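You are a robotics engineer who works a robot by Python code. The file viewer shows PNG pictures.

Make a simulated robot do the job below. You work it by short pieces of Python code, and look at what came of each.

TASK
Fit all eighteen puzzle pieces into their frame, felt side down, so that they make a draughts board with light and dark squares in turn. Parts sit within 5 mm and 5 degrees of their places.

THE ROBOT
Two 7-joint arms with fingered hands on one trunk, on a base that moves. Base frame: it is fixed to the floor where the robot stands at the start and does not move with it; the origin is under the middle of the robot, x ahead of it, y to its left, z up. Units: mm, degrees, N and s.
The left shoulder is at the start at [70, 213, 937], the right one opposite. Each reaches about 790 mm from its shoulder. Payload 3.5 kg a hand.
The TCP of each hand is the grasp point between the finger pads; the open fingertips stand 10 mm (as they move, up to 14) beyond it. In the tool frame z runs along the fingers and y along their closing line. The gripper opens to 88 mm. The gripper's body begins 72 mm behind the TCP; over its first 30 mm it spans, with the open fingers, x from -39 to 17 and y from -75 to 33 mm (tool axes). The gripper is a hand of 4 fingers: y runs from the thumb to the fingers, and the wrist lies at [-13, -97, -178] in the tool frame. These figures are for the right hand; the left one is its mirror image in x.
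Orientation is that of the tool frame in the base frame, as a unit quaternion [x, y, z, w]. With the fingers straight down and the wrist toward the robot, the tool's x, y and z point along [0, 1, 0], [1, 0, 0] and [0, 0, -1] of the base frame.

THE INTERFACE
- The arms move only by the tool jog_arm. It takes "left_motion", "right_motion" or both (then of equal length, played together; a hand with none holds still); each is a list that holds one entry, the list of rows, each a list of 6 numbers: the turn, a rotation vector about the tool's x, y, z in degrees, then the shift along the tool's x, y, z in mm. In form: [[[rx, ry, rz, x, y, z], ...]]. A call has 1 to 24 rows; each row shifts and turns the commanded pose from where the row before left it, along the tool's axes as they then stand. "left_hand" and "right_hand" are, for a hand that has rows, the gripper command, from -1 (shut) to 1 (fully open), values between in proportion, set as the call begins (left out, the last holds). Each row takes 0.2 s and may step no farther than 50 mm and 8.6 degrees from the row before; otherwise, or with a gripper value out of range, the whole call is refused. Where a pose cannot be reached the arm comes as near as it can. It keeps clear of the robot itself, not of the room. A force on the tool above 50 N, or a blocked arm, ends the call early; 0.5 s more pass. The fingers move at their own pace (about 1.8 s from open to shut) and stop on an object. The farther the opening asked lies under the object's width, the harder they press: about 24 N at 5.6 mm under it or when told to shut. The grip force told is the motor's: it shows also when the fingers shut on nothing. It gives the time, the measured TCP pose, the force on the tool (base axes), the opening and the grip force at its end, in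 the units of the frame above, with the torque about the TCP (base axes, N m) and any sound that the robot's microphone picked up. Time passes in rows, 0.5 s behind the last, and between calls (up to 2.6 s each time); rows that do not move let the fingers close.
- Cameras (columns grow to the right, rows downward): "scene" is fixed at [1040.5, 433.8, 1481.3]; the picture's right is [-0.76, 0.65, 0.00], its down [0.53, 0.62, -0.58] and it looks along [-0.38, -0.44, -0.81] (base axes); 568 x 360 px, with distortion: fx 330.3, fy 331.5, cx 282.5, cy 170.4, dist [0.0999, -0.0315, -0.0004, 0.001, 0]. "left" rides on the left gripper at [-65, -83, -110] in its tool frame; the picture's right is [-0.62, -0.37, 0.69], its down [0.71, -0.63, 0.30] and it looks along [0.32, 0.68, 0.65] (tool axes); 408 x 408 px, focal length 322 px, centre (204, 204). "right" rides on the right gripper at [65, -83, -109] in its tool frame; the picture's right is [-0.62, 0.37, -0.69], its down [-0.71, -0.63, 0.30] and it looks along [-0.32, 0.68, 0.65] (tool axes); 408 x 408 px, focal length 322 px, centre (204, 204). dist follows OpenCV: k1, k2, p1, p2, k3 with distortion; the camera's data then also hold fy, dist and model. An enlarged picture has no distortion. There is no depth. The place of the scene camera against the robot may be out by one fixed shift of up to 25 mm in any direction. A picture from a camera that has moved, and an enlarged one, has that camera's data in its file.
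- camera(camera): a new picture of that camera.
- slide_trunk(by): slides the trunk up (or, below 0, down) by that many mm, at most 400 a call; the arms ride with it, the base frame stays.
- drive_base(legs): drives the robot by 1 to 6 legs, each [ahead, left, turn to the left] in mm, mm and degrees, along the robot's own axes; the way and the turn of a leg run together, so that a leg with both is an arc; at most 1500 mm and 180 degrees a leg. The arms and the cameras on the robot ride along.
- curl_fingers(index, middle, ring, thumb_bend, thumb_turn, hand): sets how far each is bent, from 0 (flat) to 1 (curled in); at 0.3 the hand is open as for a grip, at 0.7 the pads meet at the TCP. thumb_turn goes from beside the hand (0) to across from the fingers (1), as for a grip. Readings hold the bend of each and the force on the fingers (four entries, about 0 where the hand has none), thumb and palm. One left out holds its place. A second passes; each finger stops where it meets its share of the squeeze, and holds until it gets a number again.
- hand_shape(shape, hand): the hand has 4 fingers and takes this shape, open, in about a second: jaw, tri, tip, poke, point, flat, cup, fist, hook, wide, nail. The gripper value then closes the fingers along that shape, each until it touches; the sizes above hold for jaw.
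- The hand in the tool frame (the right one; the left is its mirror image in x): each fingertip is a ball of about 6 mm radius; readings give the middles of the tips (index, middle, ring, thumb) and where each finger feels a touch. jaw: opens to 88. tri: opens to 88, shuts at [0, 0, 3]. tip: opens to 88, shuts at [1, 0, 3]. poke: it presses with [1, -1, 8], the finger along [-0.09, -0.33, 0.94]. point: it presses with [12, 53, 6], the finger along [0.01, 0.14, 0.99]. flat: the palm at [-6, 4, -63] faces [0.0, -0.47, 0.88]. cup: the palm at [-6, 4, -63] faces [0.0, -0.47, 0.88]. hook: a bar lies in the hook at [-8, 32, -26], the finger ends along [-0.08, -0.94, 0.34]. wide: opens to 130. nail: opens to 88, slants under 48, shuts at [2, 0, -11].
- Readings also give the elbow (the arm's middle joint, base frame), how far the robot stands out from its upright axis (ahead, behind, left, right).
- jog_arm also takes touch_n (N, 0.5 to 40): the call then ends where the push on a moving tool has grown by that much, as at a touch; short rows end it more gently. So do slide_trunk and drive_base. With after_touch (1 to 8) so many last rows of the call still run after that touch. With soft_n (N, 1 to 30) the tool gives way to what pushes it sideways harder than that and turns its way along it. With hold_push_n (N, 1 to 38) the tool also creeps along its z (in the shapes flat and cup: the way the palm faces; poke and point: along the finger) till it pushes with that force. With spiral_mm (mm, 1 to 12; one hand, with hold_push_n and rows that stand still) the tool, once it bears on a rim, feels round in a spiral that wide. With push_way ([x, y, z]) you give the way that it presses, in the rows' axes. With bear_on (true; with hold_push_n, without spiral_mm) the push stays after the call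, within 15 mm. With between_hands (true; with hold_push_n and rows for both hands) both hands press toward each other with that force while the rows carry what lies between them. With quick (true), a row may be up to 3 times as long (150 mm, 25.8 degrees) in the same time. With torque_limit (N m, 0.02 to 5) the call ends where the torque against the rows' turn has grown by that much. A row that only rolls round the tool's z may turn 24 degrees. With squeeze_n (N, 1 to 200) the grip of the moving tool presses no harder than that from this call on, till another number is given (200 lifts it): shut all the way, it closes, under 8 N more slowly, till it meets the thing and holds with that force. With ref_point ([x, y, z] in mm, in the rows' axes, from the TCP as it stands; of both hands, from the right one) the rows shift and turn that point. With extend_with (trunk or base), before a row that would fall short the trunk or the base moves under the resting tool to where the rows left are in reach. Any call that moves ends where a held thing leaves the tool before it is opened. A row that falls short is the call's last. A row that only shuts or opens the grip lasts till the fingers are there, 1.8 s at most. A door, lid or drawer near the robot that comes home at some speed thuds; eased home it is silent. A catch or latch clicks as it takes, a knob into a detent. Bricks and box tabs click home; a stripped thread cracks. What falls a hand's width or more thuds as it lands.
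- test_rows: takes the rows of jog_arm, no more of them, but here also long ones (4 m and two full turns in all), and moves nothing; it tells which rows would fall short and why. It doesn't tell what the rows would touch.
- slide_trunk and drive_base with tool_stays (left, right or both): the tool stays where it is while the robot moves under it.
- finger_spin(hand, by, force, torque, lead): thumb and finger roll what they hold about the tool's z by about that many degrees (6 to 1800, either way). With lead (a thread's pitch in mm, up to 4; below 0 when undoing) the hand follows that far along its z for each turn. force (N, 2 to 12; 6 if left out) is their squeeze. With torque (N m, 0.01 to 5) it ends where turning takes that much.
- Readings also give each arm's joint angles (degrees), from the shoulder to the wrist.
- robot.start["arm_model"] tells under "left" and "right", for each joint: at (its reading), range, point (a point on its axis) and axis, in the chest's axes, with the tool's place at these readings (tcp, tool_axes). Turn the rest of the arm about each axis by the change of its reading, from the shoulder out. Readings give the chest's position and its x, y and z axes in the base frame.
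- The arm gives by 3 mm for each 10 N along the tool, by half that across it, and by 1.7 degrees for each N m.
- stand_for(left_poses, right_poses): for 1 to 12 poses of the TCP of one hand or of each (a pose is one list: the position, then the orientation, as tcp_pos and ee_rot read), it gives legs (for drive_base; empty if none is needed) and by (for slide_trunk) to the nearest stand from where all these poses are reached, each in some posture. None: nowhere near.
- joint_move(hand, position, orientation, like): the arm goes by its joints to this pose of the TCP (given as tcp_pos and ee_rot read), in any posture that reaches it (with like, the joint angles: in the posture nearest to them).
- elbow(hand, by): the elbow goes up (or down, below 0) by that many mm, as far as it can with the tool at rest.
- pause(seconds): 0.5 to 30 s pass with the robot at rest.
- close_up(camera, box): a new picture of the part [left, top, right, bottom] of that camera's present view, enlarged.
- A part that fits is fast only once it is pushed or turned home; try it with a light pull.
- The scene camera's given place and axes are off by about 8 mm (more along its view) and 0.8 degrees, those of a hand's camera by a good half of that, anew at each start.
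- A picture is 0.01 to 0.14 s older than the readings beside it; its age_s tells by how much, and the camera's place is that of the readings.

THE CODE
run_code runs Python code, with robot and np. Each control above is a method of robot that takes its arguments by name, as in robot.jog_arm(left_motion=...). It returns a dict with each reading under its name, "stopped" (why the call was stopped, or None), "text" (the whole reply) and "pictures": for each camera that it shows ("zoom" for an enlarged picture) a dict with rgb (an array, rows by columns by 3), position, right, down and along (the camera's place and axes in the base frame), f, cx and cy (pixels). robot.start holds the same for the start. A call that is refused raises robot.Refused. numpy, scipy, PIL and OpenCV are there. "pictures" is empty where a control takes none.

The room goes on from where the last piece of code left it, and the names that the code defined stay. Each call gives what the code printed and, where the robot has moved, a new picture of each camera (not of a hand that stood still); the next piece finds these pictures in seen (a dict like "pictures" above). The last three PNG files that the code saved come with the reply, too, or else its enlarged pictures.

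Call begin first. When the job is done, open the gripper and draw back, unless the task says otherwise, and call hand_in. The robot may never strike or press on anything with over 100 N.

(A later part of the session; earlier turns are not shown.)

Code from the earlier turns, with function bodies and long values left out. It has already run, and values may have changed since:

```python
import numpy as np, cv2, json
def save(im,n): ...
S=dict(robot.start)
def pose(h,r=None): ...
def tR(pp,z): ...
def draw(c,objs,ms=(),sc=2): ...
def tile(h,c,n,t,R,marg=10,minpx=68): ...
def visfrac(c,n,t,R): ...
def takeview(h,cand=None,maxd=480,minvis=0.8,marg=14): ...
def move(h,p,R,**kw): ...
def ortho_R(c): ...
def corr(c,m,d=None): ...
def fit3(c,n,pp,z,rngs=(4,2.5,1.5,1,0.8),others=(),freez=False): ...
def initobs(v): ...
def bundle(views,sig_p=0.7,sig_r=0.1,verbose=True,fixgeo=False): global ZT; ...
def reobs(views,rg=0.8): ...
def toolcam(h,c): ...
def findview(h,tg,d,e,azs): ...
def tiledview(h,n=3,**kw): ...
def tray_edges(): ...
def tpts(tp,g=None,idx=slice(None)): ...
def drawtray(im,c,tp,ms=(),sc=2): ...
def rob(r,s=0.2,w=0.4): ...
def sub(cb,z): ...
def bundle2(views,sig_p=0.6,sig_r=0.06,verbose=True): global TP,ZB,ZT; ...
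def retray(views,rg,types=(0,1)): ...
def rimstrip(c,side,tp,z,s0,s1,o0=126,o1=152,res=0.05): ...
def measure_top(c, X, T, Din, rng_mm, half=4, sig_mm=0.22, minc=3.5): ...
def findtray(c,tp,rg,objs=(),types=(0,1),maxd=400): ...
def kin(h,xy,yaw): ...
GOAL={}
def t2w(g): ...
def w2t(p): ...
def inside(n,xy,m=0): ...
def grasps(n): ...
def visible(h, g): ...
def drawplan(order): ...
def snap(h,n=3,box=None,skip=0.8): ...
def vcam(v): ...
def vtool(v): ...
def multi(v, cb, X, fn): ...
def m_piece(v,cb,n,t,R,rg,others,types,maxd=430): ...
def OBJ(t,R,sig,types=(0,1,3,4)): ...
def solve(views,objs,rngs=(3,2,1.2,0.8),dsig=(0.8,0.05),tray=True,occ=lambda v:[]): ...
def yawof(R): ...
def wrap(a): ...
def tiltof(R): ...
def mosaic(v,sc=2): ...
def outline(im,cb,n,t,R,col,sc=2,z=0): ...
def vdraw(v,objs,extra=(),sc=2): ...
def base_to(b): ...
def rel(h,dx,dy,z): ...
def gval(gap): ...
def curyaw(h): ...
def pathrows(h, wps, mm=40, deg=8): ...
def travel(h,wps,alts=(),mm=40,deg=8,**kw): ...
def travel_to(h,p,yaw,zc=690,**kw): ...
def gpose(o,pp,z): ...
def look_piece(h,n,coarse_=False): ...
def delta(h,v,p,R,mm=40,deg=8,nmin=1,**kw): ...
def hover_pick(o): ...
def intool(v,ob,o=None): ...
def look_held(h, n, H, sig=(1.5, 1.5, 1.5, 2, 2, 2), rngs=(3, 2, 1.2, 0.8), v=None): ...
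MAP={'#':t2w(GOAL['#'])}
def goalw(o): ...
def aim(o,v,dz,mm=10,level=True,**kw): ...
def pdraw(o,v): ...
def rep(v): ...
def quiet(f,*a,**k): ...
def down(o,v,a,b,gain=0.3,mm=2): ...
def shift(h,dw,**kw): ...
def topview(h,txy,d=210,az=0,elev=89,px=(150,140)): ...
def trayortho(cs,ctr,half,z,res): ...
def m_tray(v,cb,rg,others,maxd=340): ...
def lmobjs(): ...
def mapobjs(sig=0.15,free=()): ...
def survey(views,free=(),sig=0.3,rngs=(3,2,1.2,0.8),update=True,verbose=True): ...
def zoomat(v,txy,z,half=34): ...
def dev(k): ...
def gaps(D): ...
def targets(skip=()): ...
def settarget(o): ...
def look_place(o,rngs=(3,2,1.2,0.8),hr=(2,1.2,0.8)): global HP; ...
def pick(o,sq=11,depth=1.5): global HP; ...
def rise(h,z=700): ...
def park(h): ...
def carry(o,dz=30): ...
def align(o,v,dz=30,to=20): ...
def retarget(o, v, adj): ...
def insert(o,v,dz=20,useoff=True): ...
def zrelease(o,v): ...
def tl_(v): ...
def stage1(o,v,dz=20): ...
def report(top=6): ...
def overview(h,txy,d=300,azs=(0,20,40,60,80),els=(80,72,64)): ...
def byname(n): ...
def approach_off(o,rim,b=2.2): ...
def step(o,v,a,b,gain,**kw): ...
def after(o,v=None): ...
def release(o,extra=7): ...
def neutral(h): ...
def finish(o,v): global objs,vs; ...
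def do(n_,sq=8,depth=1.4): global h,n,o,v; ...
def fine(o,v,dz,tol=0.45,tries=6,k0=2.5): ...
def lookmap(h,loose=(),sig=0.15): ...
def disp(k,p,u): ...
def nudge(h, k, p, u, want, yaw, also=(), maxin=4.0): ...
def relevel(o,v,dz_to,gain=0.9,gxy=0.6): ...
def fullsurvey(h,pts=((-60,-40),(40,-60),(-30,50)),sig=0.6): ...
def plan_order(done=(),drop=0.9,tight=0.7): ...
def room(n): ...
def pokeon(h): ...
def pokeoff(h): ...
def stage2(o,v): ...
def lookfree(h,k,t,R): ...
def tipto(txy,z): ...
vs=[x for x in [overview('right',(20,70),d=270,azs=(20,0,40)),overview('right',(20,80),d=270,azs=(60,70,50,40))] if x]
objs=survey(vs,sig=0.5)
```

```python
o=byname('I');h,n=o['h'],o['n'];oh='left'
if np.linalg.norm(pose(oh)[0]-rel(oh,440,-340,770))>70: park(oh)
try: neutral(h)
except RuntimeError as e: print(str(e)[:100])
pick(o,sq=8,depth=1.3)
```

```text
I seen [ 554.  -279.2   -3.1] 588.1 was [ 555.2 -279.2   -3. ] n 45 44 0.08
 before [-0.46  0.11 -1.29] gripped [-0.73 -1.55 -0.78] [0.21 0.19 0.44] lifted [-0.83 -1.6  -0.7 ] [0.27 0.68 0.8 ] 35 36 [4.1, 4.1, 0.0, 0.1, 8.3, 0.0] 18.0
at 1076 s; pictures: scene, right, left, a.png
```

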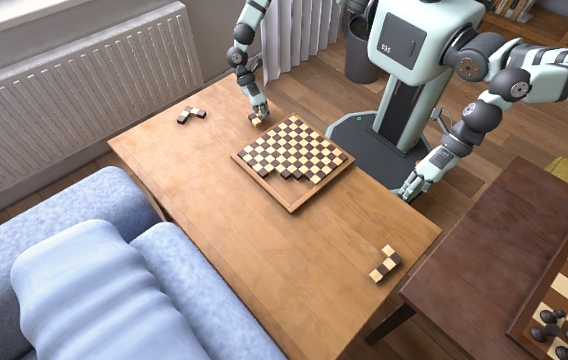

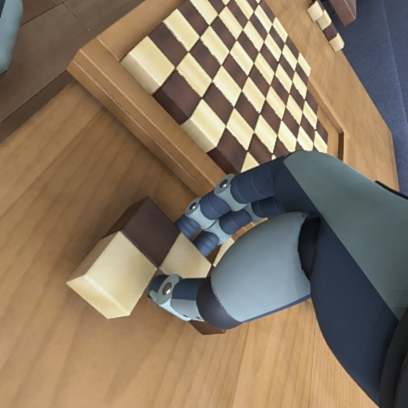

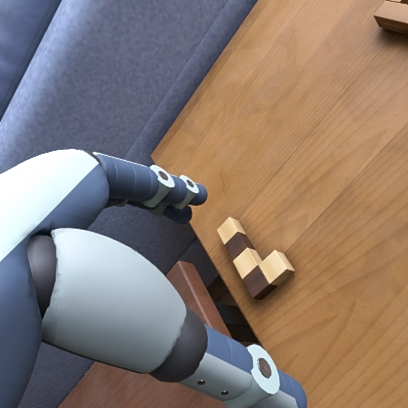

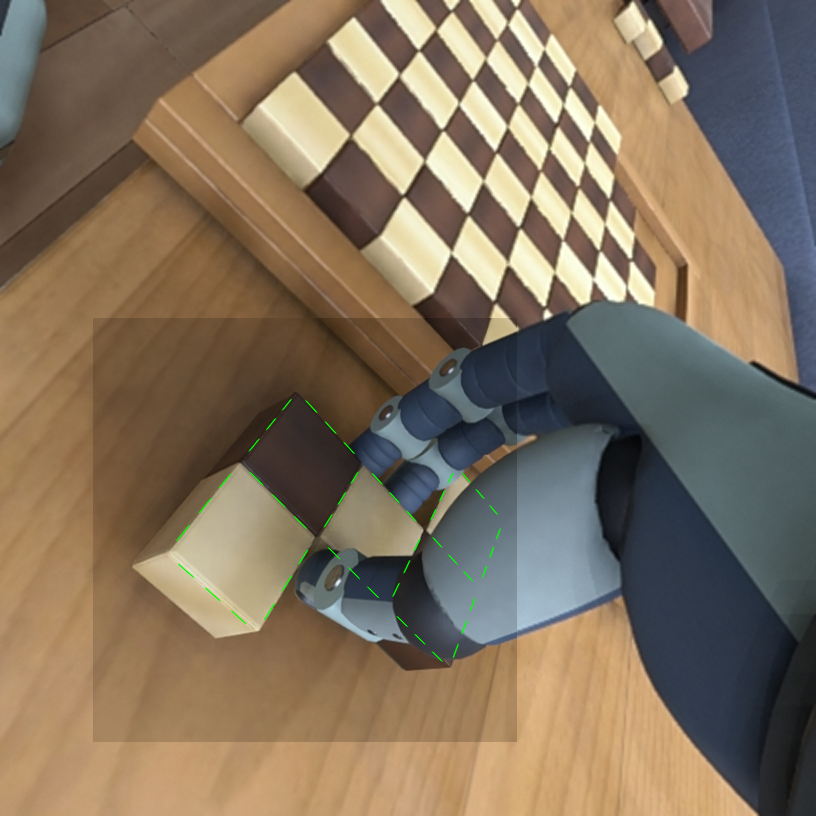

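```python
v=carry(o);v=align(o,v);print(o['adj'],zrelease(o,v))
save(pdraw(o,v),'a.png')
```

```text
I target [-0.26 -0.88  0.1 ] min gap to placed (0.77, 'K') min gap left 0.77
right p=[675.2 -13.7 629.2] yaw=3.9 tilt=0.2 F=[-1.3, -0.2, -1.0] gap=18.8 grip=8.0 q=[117  18  47 101  43  18 -14] stop=None
 xy  0.02  0.85 z 29.8 yaw  1.50 tilt  2.2  0.3 w 2.03|held 32/36|d [ 0.5 -0.5 -0.5] sd 0.20 tray 23 pcs 30/30 lm 0 F [-1.3, -0.2, -1.0]
 xy  1.36 -0.50 z 21.5 yaw  0.20 tilt  1.2  0.0 w 1.44|held 36/38|d [0.1 0.2 0.5] sd 0.21 tray 23 pcs 21/23 lm 0 F [0.1, 1.3, 0.9]
 xy  0.66 -0.43 z 19.6 yaw  0.12 tilt  0.4 -0.1 w 0.72|held 33/35|d [ 0.3  1.1 -0.1] sd 0.20 tray 30 pcs 24/28 lm 0 F [0.6, -0.3, -0.6]
[-0.2642482  -0.88294822  0.10077863] 11.011106218164155
at 1084 s; pictures: scene, right, left, a.png
```

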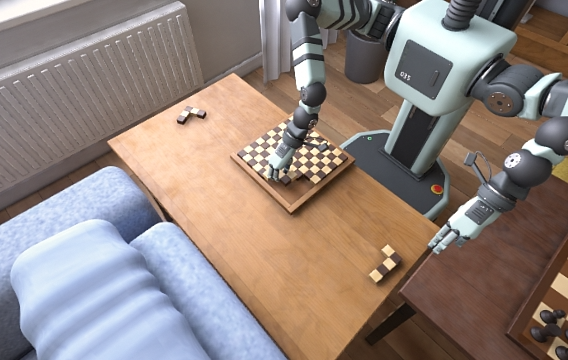

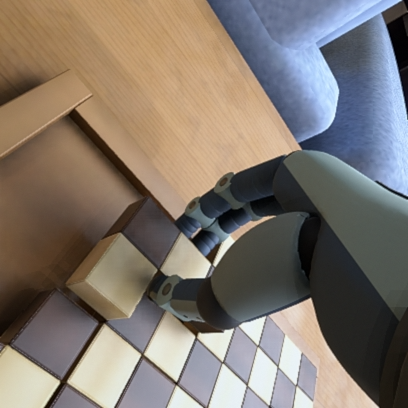

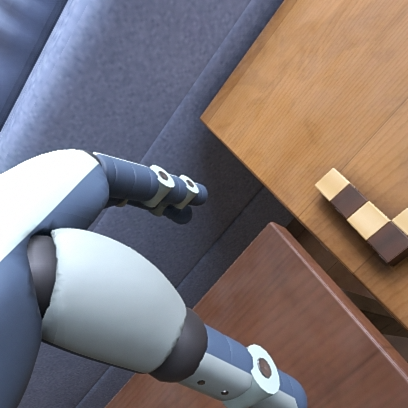

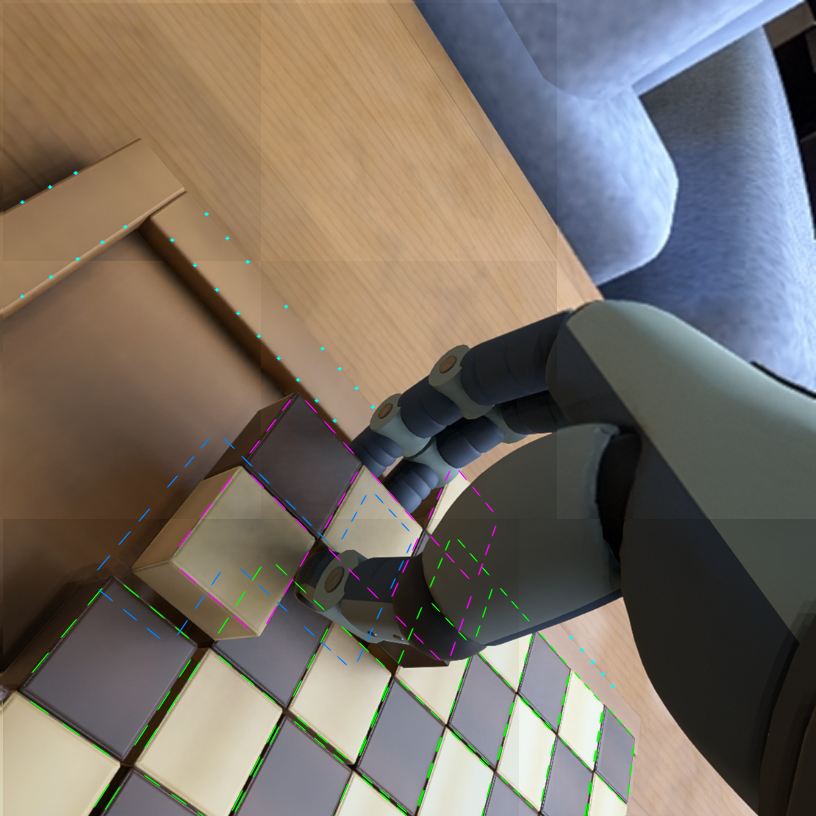

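```python
o['tgt']=np.array([-0.5,-0.7,0.0])
v,ok=stage1(o,v);print(ok,o['dz'],o['adj'])
if ok:
    zr=zrelease(o,v)
    v=retarget(o,v,o['tgt'].copy())
    v=down(o,v,o['dz'],zr,gain=0.25);o['dz']=zr;print('bad',v['bad'])
    v=fine(o,v,zr,tol=0.4)
save(pdraw(o,v),'a.png')
```

```text
stage 1 offset [1.54 0.98 0.02] gap 2.1 release at 11.0
 xy  0.54  0.31 z 19.4 yaw  0.29 tilt  0.4  0.0 w 0.67|held 32/34|d [0.6 1.  0.4] sd 0.20 tray 29 pcs 26/27 lm 0 F [-0.4, -0.2, -0.3]
 xy  0.04  0.58 z 12.6 yaw -0.15 tilt  0.3  0.1 w 0.71|held 35/37|d [-0.1  0.5 -0.4] sd 0.20 tray 28 pcs 17/19 lm 0 F [0.4, 0.7, 0.0]
True 12.5 [1.04186679 0.28005449 0.02302341]
 xy  0.52  1.32 z 12.8 yaw -1.23 tilt  0.3 -0.0 w 1.94|held 34/36|d [ 0.9 -0.1 -0.3] sd 0.22 tray 29 pcs 15/17 lm 0 F [-0.1, 0.6, 0.9]
 xy -0.33  0.20 z 11.1 yaw -1.15 tilt  0.6  0.4 w 0.95|held 30/38|d [ 1.   0.6 -0.5] sd 0.20 tray 31 pcs 17/18 lm 0 F [-0.1, 0.4, -0.6]
bad False
 xy -0.38 -0.00 z 11.2 yaw -0.79 tilt  0.8  0.9 w 0.93|held 33/35|d [-0.2 -0.7  0.2] sd 0.20 tray 30 pcs 21/21 lm 0 F [0.0, -0.1, -0.5]
 xy -0.81  0.09 z 11.3 yaw -1.15 tilt  1.2  1.3 w 1.63|held 32/37|d [-0.3 -0.8  0.2] sd 0.20 tray 30 pcs 22/22 lm 0 F [-0.4, 0.1, -0.3]
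 xy -0.36 -0.21 z 11.5 yaw -0.47 tilt  0.8  0.9 w 0.75|held 31/33|d [-0.4 -0.3 -0.2] sd 0.19 tray 30 pcs 19/19 lm 0 F [-0.6, 0.3, -0.4]
 xy -0.25 -0.34 z 11.4 yaw -0.31 tilt  0.5  0.8 w 0.57|held 32/34|d [-0.4 -0.5 -0.4] sd 0.19 tray 31 pcs 20/20 lm 0 F [0.5, 0.4, -0.8]
at 1089 s; pictures: scene, right, a.png
```

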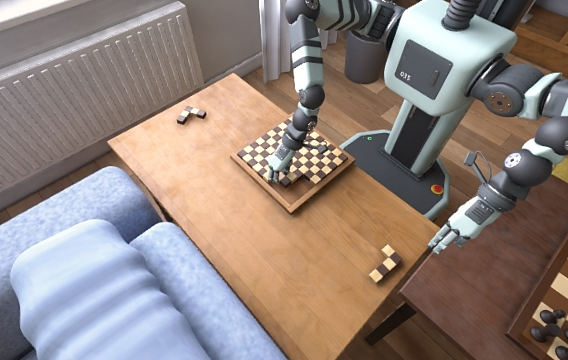

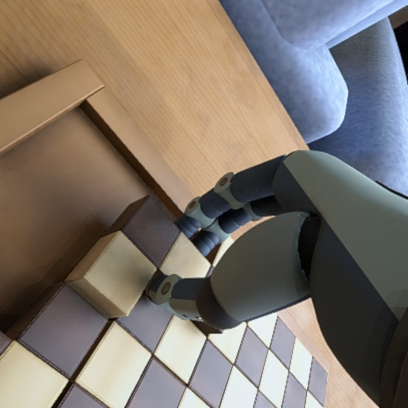

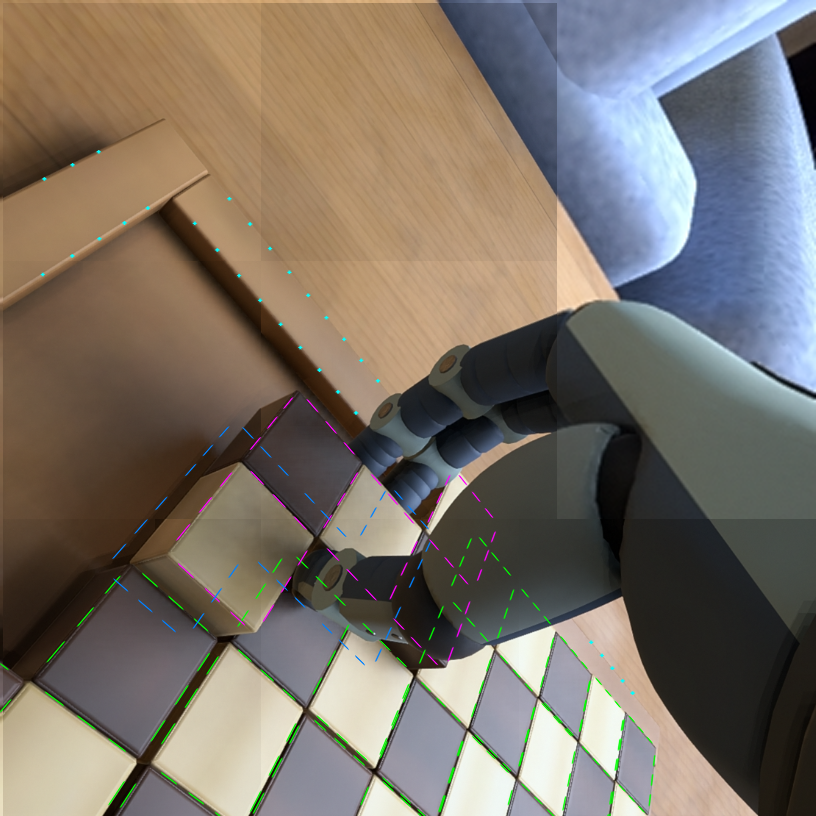

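```python
release(o);vs,objs=after(o,v)
```

```text
released right p=[675.8 -14.8 610.9] yaw=3.6 tilt=2.3 F=[-0.1, 0.2, 0.4] gap=30.4 grip=0.1 q=[114  16  46 100  44  19 -14] stop=None
  tray (73, 0.13) lm {} [array([0.3, 0.1, 0.3]), array([ 0.4, -0.2,  0.3])]
  I height 0.36 tilt 0.2 n 77/78 FLAT=True
  H: dx -0.75 dy -0.72 dyaw 0.47 dz -0.00 tilt 0.0 sd 0.20 0.29 n 5/5
  L: dx 0.15 dy -0.21 dyaw 0.28 dz -0.00 tilt 0.0 sd 0.22 0.24 n 7/7
  B: dx -0.03 dy -0.06 dyaw 0.15 dz -0.00 tilt 0.0 sd 0.21 0.23 n 8/8
  F: dx -0.62 dy -0.89 dyaw -0.24 dz 0.00 tilt 0.0 sd 0.20 0.23 n 6/6
  O: dx -0.60 dy -0.69 dyaw 0.64 dz -0.00 tilt 0.0 sd 0.16 0.20 n 14/14
  P: dx -0.47 dy -0.14 dyaw 0.34 dz -0.00 tilt 0.0 sd 0.27 0.24 n 4/4
  C: dx -0.21 dy -0.64 dyaw -0.55 dz -0.00 tilt 0.0 sd 0.15 0.17 n 15/15
  M: dx -0.86 dy -0.09 dyaw -0.29 dz -0.00 tilt 0.0 sd 0.14 0.18 n 20/20
  D: dx -0.96 dy -1.09 dyaw -0.50 dz -0.00 tilt 0.0 sd 0.13 0.15 n 32/32
  K: dx -0.06 dy -1.36 dyaw -0.18 dz 0.00 tilt 0.0 sd 0.14 0.16 n 25/25
  J: dx -0.66 dy 0.04 dyaw -0.07 dz 0.00 tilt 0.0 sd 0.23 0.24 n 12/12
  I: dx -0.28 dy 1.70 dyaw 1.22 dz 0.01 tilt 0.0 sd 0.11 0.12 n 78/78
  tray (73, 0.17) lm {} [array([0.3, 0.1, 0.2]), array([ 0.5, -0.2,  0.3])]
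tightest future gaps [('I-G', -0.01), ('N-rim', 0.07), ('G-N', 0.08), ('G-rim', 0.65), ('N-G', 0.7), ('J-N', 0.79)]
tightest present gaps [('R-rim', -0.3), ('F-rim', -0.15), ('B-O', -0.1), ('O-C', -0.1), ('R-Q', -0.05), ('M-D', 0.01)]
  landed minus target [0.22 2.4  1.22]
at 1097 s; pictures: scene, right, b.png
```

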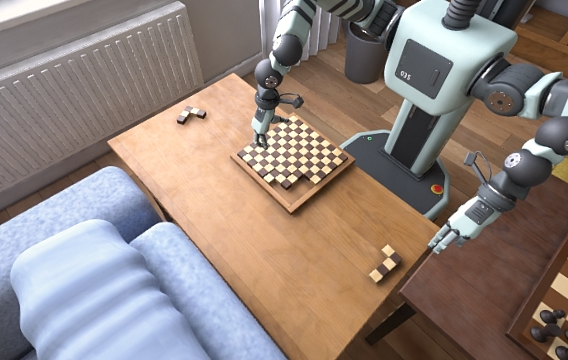

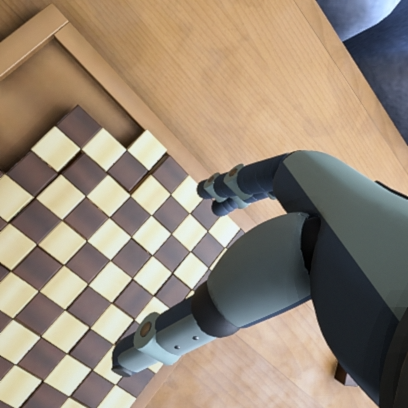

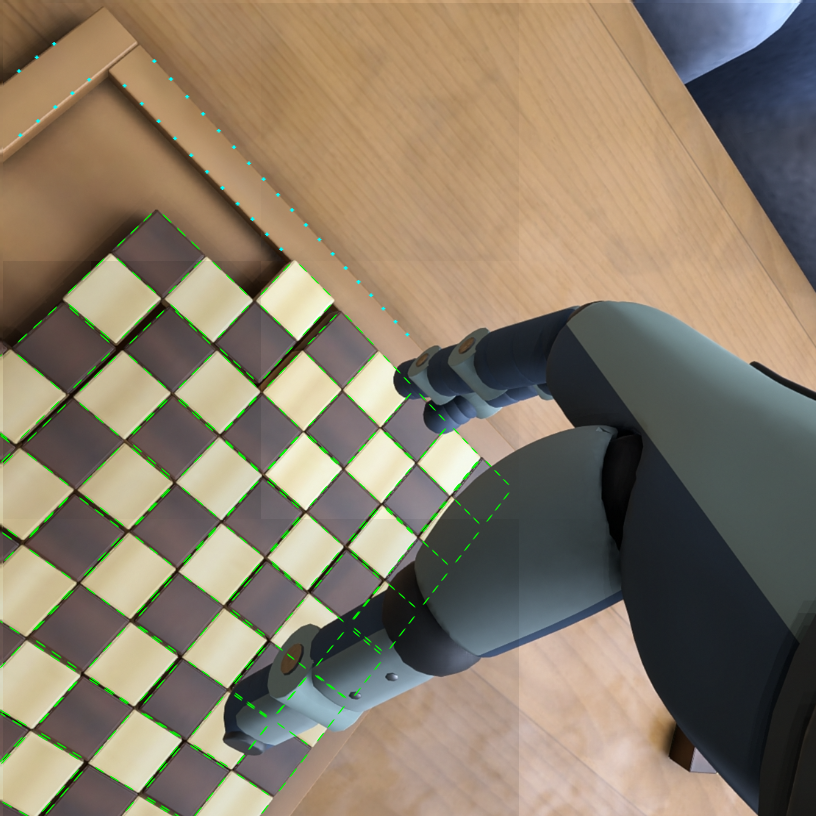

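```python
print(GOAL['I'],S['robot x, y, heading'] if 'robot x, y, heading' in S else '')
pokeon('right');base_to([160,40])
v,objs=nudge('right','I',(91,78),(0,-1),1.6,100,also=('K','D'),maxin=6.0)
save(vdraw(v,{k:objs[k] for k in MAP}),'a.png');report()
```

```text
[91. 39. 90.] [116.4, 85.4, 0.2]
 nudge I: at -1.76, want 1.6, n 22
   adv 3.0 at -1.55 dev [-0.3   1.55  1.28] n 20 F -0.8
   adv 4.2 at -1.61 dev [-0.13  1.61  1.32] n 20 F -0.4
   adv 5.4 at -1.58 dev [-0.15  1.58  1.31] n 21 F -0.4
   adv 6.6 at -1.89 dev [-0.45  1.89  1.42] n 20 F -0.1
   adv 7.8 at -1.64 dev [-0.16  1.64  1.37] n 22 F -0.2
   adv 9.0 at -1.69 dev [-0.44  1.69  1.43] n 20 F 1.0
   adv 10.2 at -0.75 dev [-0.58  0.75  1.67] n 18 F 0.4
   adv 11.4 at 0.97 dev [-0.38 -0.97  1.43] n 19 F 0.4
   adv 12.0 at 1.08 dev [-0.35 -1.08  1.39] n 18 F -0.1
   adv 12.6 at 1.98 dev [-0.3  -1.98  0.59] n 18 F -1.1
   after [-0.48 -2.37  0.23]
tightest future gaps [('J-N', 0.62), ('N-rim', 0.83), ('I-G', 1.0), ('N-G', 1.06), ('G-rim', 1.08), ('G-N', 1.5)]
tightest present gaps [('D-I', -0.51), ('R-rim', -0.3), ('F-rim', -0.15), ('B-O', -0.1), ('O-C', -0.1), ('R-Q', -0.05)]
at 1113 s; pictures: scene, right, left, a.png
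```

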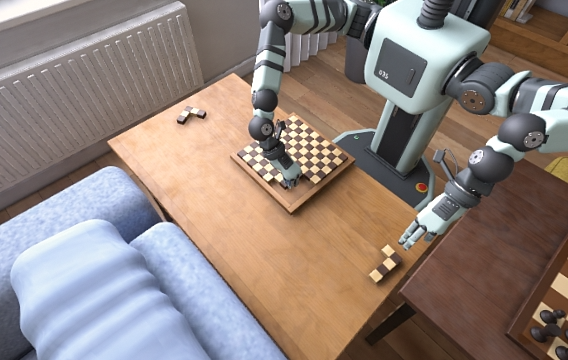

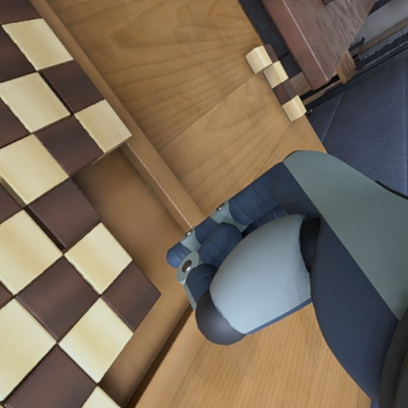

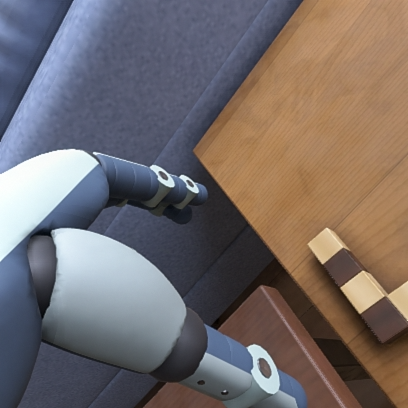

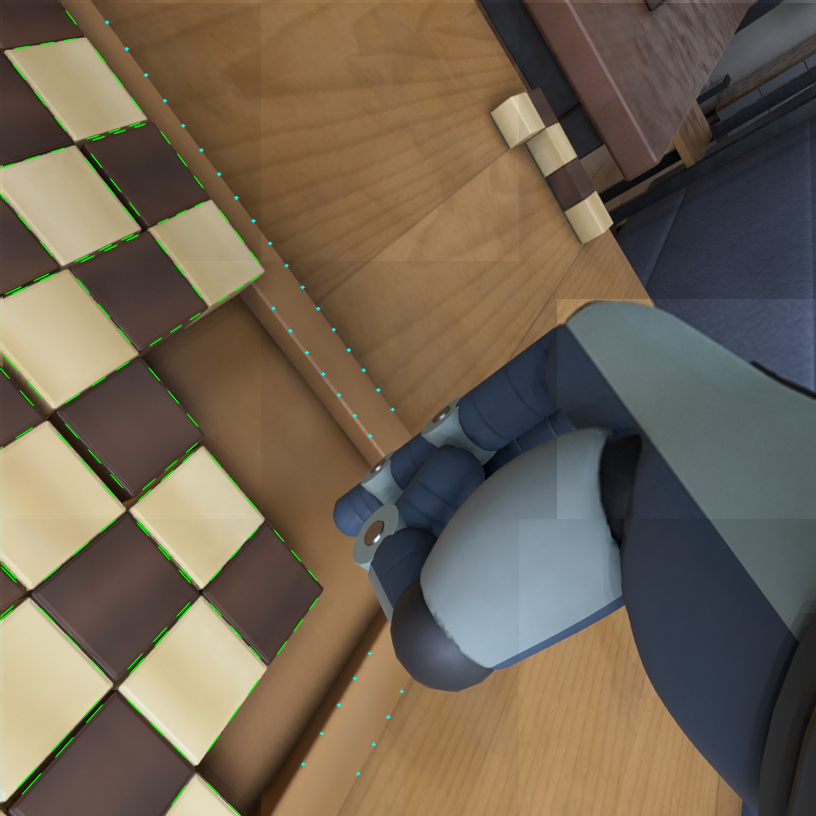

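```python
pokeoff('right')
vs=[x for x in [overview('right',(65,60),d=250,azs=(60,70,50,40)),overview('right',(55,70),d=250,azs=(20,0,40))] if x]
objs=survey(vs,sig=0.5);report();room('N')
o=byname('N');h,n=o['h'],o['n'];park('right')
try: neutral(h)
except RuntimeError as e: print(str(e)[:100])
pick(o,sq=8,depth=1.3)
```

```text
H: dx -0.69 dy -0.71 dyaw 0.36 dz -0.00 tilt 0.0 sd 0.19 0.20 n 8/8
  L: dx 0.04 dy -0.18 dyaw 0.35 dz -0.00 tilt 0.0 sd 0.24 0.26 n 5/5
  B: dx 0.10 dy -0.05 dyaw 0.03 dz -0.00 tilt 0.0 sd 0.22 0.35 n 4/4
  F: dx -0.68 dy -0.58 dyaw -0.25 dz -0.00 tilt 0.0 sd 0.50 0.23 n 3/3
  O: dx -0.67 dy -0.59 dyaw 0.69 dz -0.00 tilt 0.0 sd 0.15 0.19 n 18/18
  P: dx -0.38 dy -0.09 dyaw 0.35 dz 0.00 tilt 0.0 sd 0.16 0.18 n 23/24
  C: dx -0.22 dy -0.54 dyaw -0.54 dz -0.00 tilt 0.0 sd 0.14 0.14 n 20/21
  M: dx -0.80 dy -0.55 dyaw -0.02 dz 0.00 tilt 0.0 sd 0.16 0.16 n 18/18
  D: dx -1.11 dy -1.43 dyaw -0.15 dz -0.00 tilt 0.0 sd 0.12 0.14 n 38/40
  K: dx -0.12 dy -1.57 dyaw -0.73 dz -0.00 tilt 0.0 sd 0.13 0.12 n 28/28
  Q: dx -0.19 dy -1.24 dyaw 0.10 dz -0.00 tilt 0.0 sd 0.50 0.27 n 3/3
  J: dx -0.48 dy -0.09 dyaw -0.08 dz 0.00 tilt 0.0 sd 0.13 0.11 n 45/52
  I: dx -0.36 dy -2.29 dyaw 0.16 dz 0.00 tilt 0.0 sd 0.11 0.10 n 57/63
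  tray (109, 0.15) lm {} [array([-0.5, -0.5,  0.2]), array([ 0. , -0. , -0.1])]
tightest future gaps [('J-N', 0.7), ('N-rim', 0.89), ('I-G', 0.96), ('G-rim', 1.01), ('N-G', 1.02), ('G-N', 1.5)]
tightest present gaps [('R-rim', -0.3), ('F-rim', -0.15), ('O-C', -0.15), ('R-Q', -0.05), ('B-O', -0.03), ('M-D', 0.05)]
N best offset [ 0.84  0.87 -0.06] min 2.02 {('J', 0, -1): 2.02, ('J', -1, 0): 2.28, ('rim', 1, 0): -0.2, ('rim', 0, 1): -0.27}
N seen [626.4 369.5  -2.1] 587.9 was [628.2 368.2  -2.1] n 46 45 0.07
 before [ 0.31 -0.05 -0.83] gripped [ 0.44 -0.63 -1.52] [ 0.12 -0.    0.4 ] lifted [ 0.4  -0.8  -1.62] [0.27 0.49 0.18] 47 53 [4.4, 3.3, 0.0, 0.1, 7.7, 0.1] 20.0
at 1134 s; pictures: scene, right, left, a.png
```

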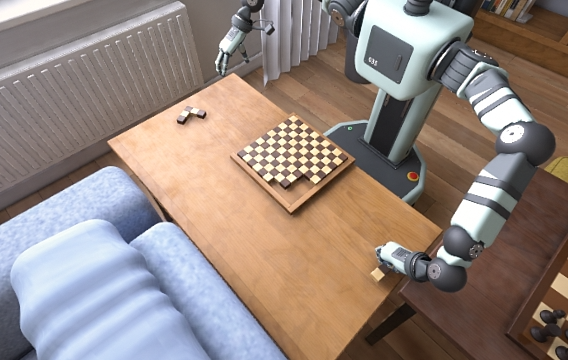

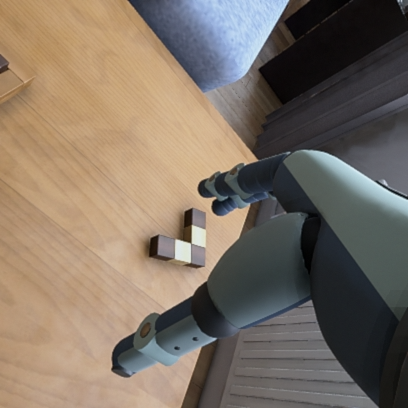

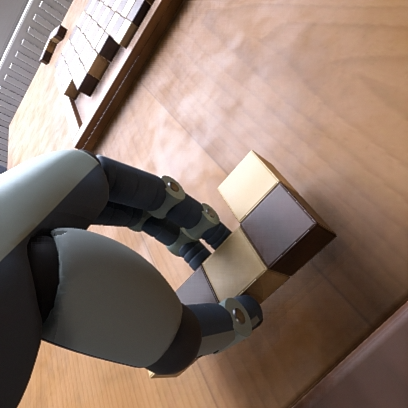

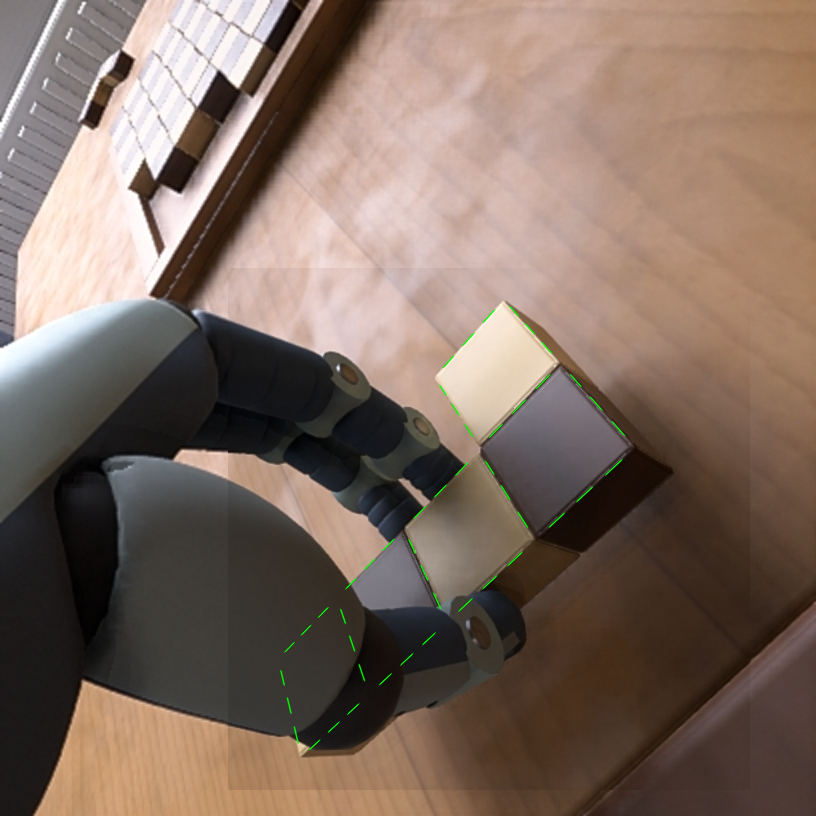

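```python
v=carry(o);v=align(o,v);print(o['adj'],zrelease(o,v))
o['tgt']=np.array([-0.55,-0.25,0.0])
v,ok=stage1(o,v);print(ok,o['dz'],o['adj'])
save(pdraw(o,v),'a.png')
```

```text
N target [-0.36 -0.58 -0.42] min gap to placed (0.7, 'J') min gap left 0.7
left p=[649.3  56.9 628.7] yaw=-87.9 tilt=0.3 F=[0.0, 0.2, -0.6] gap=20.3 grip=7.8 q=[ 118   35   40  106   15  -24 -100] stop=None
 xy -1.92  0.71 z 28.7 yaw -1.77 tilt  0.2 -0.5 w 2.44|held 48/52|d [ 0.5 -0.7  0.7] sd 0.16 tray 30 pcs 125/145 lm 0 F [0.0, 0.2, -0.6]
 xy  0.63  0.30 z 21.3 yaw -0.33 tilt  0.3 -0.0 w 0.67|held 48/54|d [ 0.3 -0.9  0.9] sd 0.15 tray 29 pcs 131/151 lm 0 F [-0.4, -0.1, -0.8]
 xy -0.01  0.03 z 20.1 yaw  0.69 tilt  0.3  0.3 w 0.64|held 50/53|d [ 1.1  0.2 -0.7] sd 0.15 tray 28 pcs 128/143 lm 0 F [0.2, 0.5, -1.1]
[-0.36129286 -0.58323983 -0.41841611] 2.687694346817521
 stage 1 offset [ 1.25  1.05 -0.07] gap 1.96 release at 2.7
 xy -0.12  0.39 z 20.5 yaw  2.92 tilt  0.5  1.0 w 2.86|held 50/52|d [-0.2 -0.1 -0.1] sd 0.15 tray 27 pcs 133/146 lm 0 F [0.1, 0.1, 0.7]
 xy -0.19 -0.22 z 20.2 yaw  0.72 tilt  0.3  0.6 w 0.55|held 50/54|d [ 0.1  0.3 -0.7] sd 0.15 tray 28 pcs 141/151 lm 0 F [0.7, 0.6, -0.9]
 xy  0.15 -0.35 z 12.4 yaw  0.22 tilt -0.1  0.3 w 0.48|held 48/53|d [ 0.5 -0.2 -0.2] sd 0.15 tray 22 pcs 126/137 lm 0 F [0.6, 1.1, 0.0]
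True 12.5 [ 0.69608476  0.8017535  -0.0655152 ]
at 1145 s; pictures: scene, right, left, a.png
```

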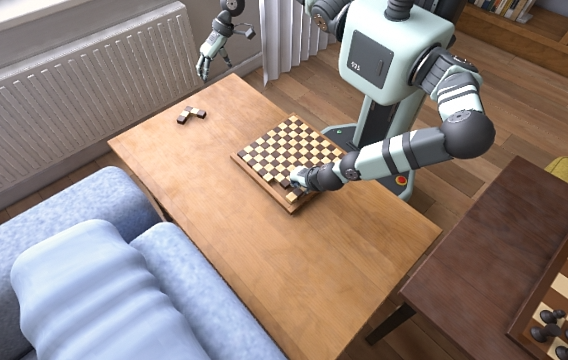

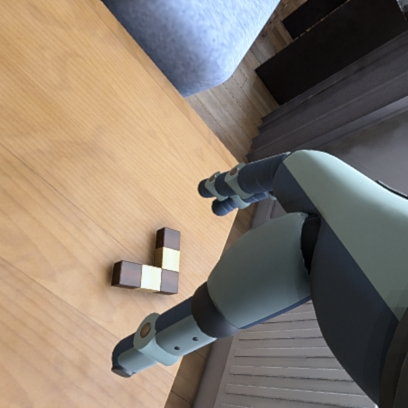

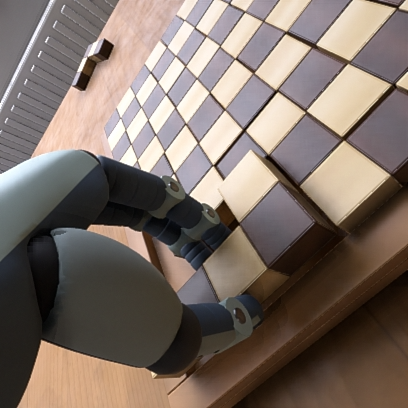

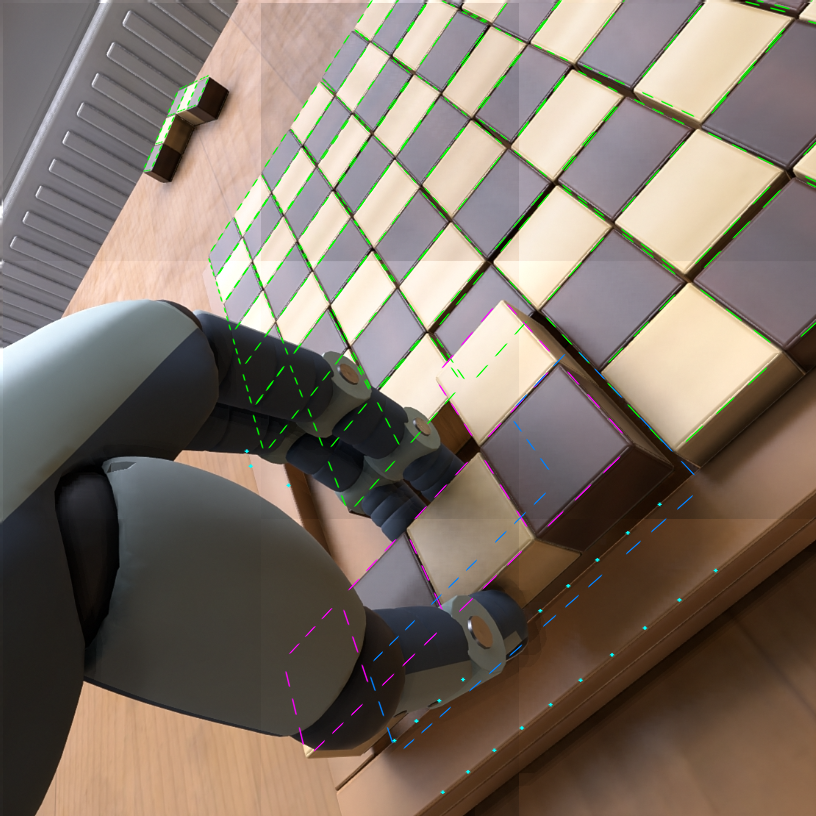

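```python
v=retarget(o,v,np.array([-0.85,-0.5,0.0]))
v=fine(o,v,12.5,tol=0.4,tries=6)
v=down(o,v,12.5,9.5,gain=0.25)
if not v['bad']:
    v=fine(o,v,9.5,tol=0.45,tries=5)
    v=down(o,v,9.5,5.5,gain=0.2)
print(v['bad'] if 'bad' in v else None)
save(pdraw(o,v),'a.png')
```

```text
xy  1.11 -0.14 z 12.7 yaw -0.12 tilt -0.1  0.3 w 1.06|held 47/52|d [ 0.2 -0.6 -0.1] sd 0.15 tray 25 pcs 123/139 lm 0 F [0.6, 0.3, -1.2]
 xy  0.45 -0.36 z 12.5 yaw -0.07 tilt  0.0  0.1 w 0.45|held 44/53|d [ 0.3 -0.1  0.1] sd 0.15 tray 24 pcs 120/138 lm 0 F [0.3, -0.6, -0.6]
 xy  0.27  0.02 z  9.1 yaw -0.15 tilt  0.1  0.5 w 0.17|held 37/47|d [ 0.3 -0.4 -0.4] sd 0.15 tray 21 pcs 119/139 lm 0 F [0.3, 0.2, 0.1]
 xy  0.05 -0.26 z  5.0 yaw -0.65 tilt  0.2 -0.3 w 0.75|held 32/37|d [-0.7  0.1  0.1] sd 0.15 tray 15 pcs 121/138 lm 0 F [0.2, 0.5, 0.0]
False
at 1148 s; pictures: scene, left, a.png
```

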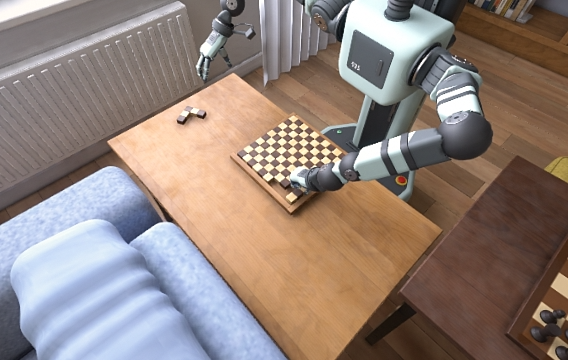

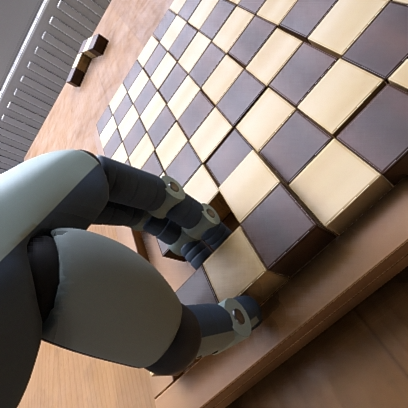

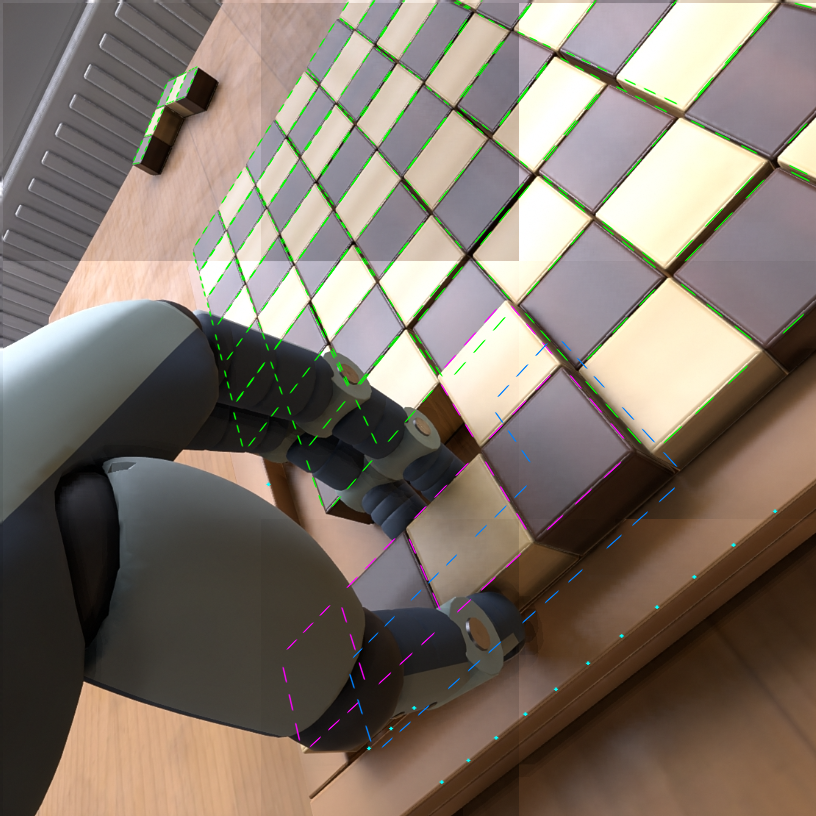

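```python
o['adj']=o['tgt']=np.array([-0.8,-0.05,0.1])
v=look_place(o,rngs=(2,1.2,0.8))
zr=zrelease(o,v)
v=down(o,v,5.5,zr,gain=0.5)
if not v['bad']:
    v=fine(o,v,zr,tol=0.5,tries=4)
    release(o);vs,objs=after(o,v)
else: save(pdraw(o,v),'a.png')
```

```text
xy  0.04 -0.82 z  5.1 yaw -0.81 tilt  0.1 -0.7 w 1.47|held 28/35|d [-0.7  0.1  0.1] sd 0.15 tray 16 pcs 122/138 lm 0 F [0.2, 0.5, 0.0]
 xy  0.12  0.33 z  2.6 yaw -0.28 tilt  0.3 -0.9 w 0.54|held 28/36|d [ 1.  -0.6 -0. ] sd 0.15 tray 12 pcs 123/136 lm 0 F [-0.3, -0.2, -0.5]
 xy  0.15  0.43 z  2.7 yaw -0.34 tilt  0.3 -0.7 w 0.68|held 28/36|d [ 1.  -0.6 -0. ] sd 0.15 tray 12 pcs 124/137 lm 0 F [0.2, 0.5, -0.5]
 xy  0.19  0.42 z  2.8 yaw -0.39 tilt  0.4 -0.8 w 0.71|held 30/38|d [ 0.9 -0.6 -0. ] sd 0.15 tray 12 pcs 123/138 lm 0 F [0.0, -0.2, -0.5]
 xy  0.25 -0.87 z  2.8 yaw -0.27 tilt  0.2 -1.0 w 1.04|held 30/36|d [ 0.9 -0.1 -0.6] sd 0.15 tray 15 pcs 119/143 lm 0 F [0.1, -0.1, -1.2]
 xy -0.00 -0.52 z  2.5 yaw  1.03 tilt  0.4 -2.1 w 0.99|held 32/38|d [ 1.  -0.2 -0.1] sd 0.17 tray 13 pcs 112/137 lm 0 F [0.0, 0.2, 0.4]
 released left p=[652.2  56.3 602.1] yaw=-85.8 tilt=0.8 F=[0.1, -0.2, -0.7] gap=31.0 grip=0.1 q=[ 115   34   39  106   12  -20 -100] stop=None
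  tray (62, 0.19) lm {} [array([ 0.3, -1.5, -0.9]), array([0.5, 0.6, 0.7])]
  N height -0.24 tilt 0.3 n 67/72 FLAT=True
  H: dx -0.78 dy -0.59 dyaw 0.44 dz -0.00 tilt 0.0 sd 0.21 0.27 n 11/12
  B: dx 0.23 dy -0.21 dyaw -0.10 dz 0.00 tilt 0.0 sd 0.27 0.39 n 4/4
  F: dx -0.50 dy -0.99 dyaw -0.26 dz 0.00 tilt 0.0 sd 0.19 0.29 n 13/15
  O: dx -0.50 dy -0.85 dyaw 0.75 dz 0.00 tilt 0.0 sd 0.17 0.30 n 13/13
  P: dx -0.18 dy -0.27 dyaw 0.32 dz 0.01 tilt 0.0 sd 0.16 0.26 n 30/31
  C: dx -0.16 dy -0.61 dyaw -0.41 dz 0.00 tilt 0.0 sd 0.16 0.22 n 14/17
  M: dx -0.66 dy -0.49 dyaw 0.03 dz 0.00 tilt 0.0 sd 0.14 0.22 n 28/28
  D: dx -0.85 dy -1.27 dyaw 0.06 dz 0.00 tilt 0.0 sd 0.13 0.19 n 22/34
  K: dx -0.26 dy -1.51 dyaw -0.69 dz 0.00 tilt 0.0 sd 0.14 0.17 n 22/27
  Q: dx -0.14 dy -0.96 dyaw 0.24 dz -0.00 tilt 0.0 sd 0.18 0.25 n 10/10
  J: dx -0.60 dy -0.78 dyaw -0.58 dz 0.00 tilt 0.0 sd 0.14 0.14 n 28/30
  I: dx -0.41 dy -2.25 dyaw 0.16 dz -0.01 tilt 0.0 sd 0.12 0.14 n 56/57
  N: dx -0.42 dy -0.31 dyaw 1.16 dz -0.00 tilt 0.0 sd 0.12 0.12 n 70/72
  tray (62, 0.18) lm {} [array([ 0.3, -1.6, -0.9]), array([0.5, 0.6, 0.7])]
tightest future gaps [('N-G', 0.51), ('G-rim', 0.86), ('I-G', 1.03), ('G-N', 1.49)]
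tightest present gaps [('F-rim', -0.39), ('B-O', -0.33), ('R-rim', -0.3), ('N-rim', -0.23), ('Q-J', -0.02), ('D-I', 0.0)]
  landed minus target [ 0.38 -0.26  1.06]
at 1158 s; pictures: scene, left, b.png
```

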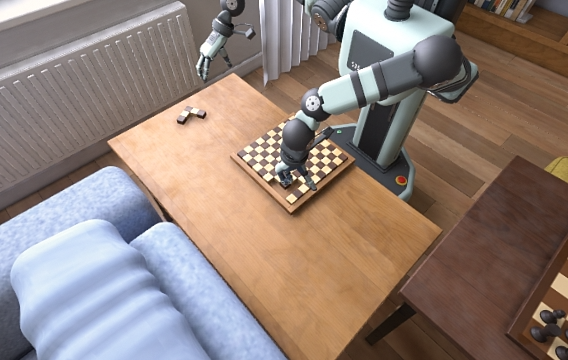

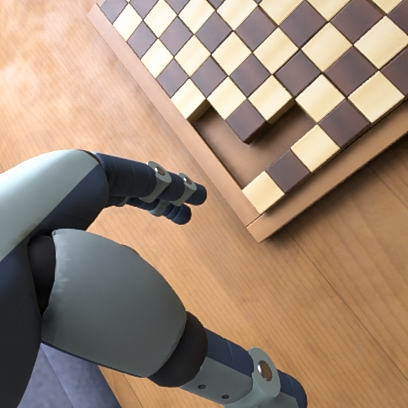

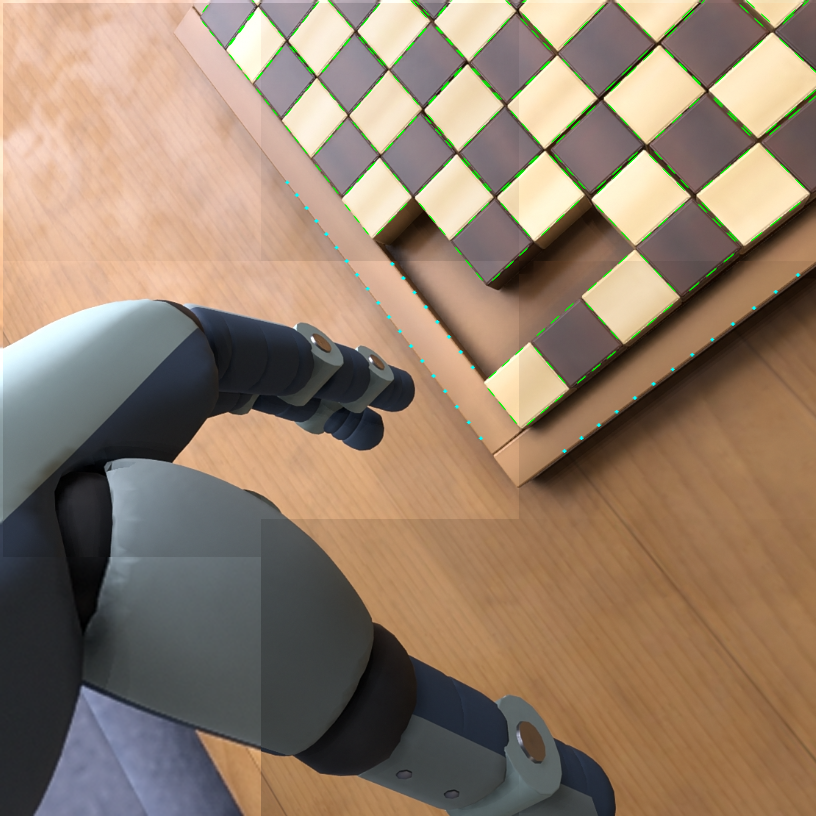

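```python
park('left')
base_to([130,60])
try: neutral('right')
except RuntimeError as e: print(str(e)[:100])
pokeon('right')
v,objs=nudge('right','N',(52,90),(-1,0),1.1,5,also=('J',),maxin=6.0)
save(vdraw(v,{k:objs[k] for k in MAP}),'a.png');report()
```

```text
nudge N: at 0.08, want 1.1, n 36
   adv 3.0 at -0.26 dev [-0.17 -0.46  1.13] n 35 F 0.4
   adv 4.2 at 0.07 dev [-0.54 -0.52  1.24] n 35 F -0.2
   adv 5.2 at 0.08 dev [-0.51 -0.56  1.13] n 35 F -0.6
   adv 6.3 at -0.24 dev [-0.21 -0.52  1.17] n 34 F -0.1
   adv 7.5 at 0.08 dev [-0.41 -0.6   0.85] n 36 F -0.9
   adv 8.5 at 0.50 dev [-0.65 -0.65  0.39] n 36 F -0.4
   adv 9.1 at 1.82 dev [-1.79 -0.86 -0.09] n 35 F 0.2
   after [-1.38 -0.84 -0.13]
tightest future gaps [('I-G', 0.97), ('G-rim', 0.99), ('G-N', 1.45), ('N-G', 1.74)]
tightest present gaps [('F-rim', -0.39), ('B-O', -0.33), ('R-rim', -0.3), ('J-N', -0.14), ('Q-J', -0.07), ('D-I', 0.0)]
at 1177 s; pictures: scene, right, left, a.png
```

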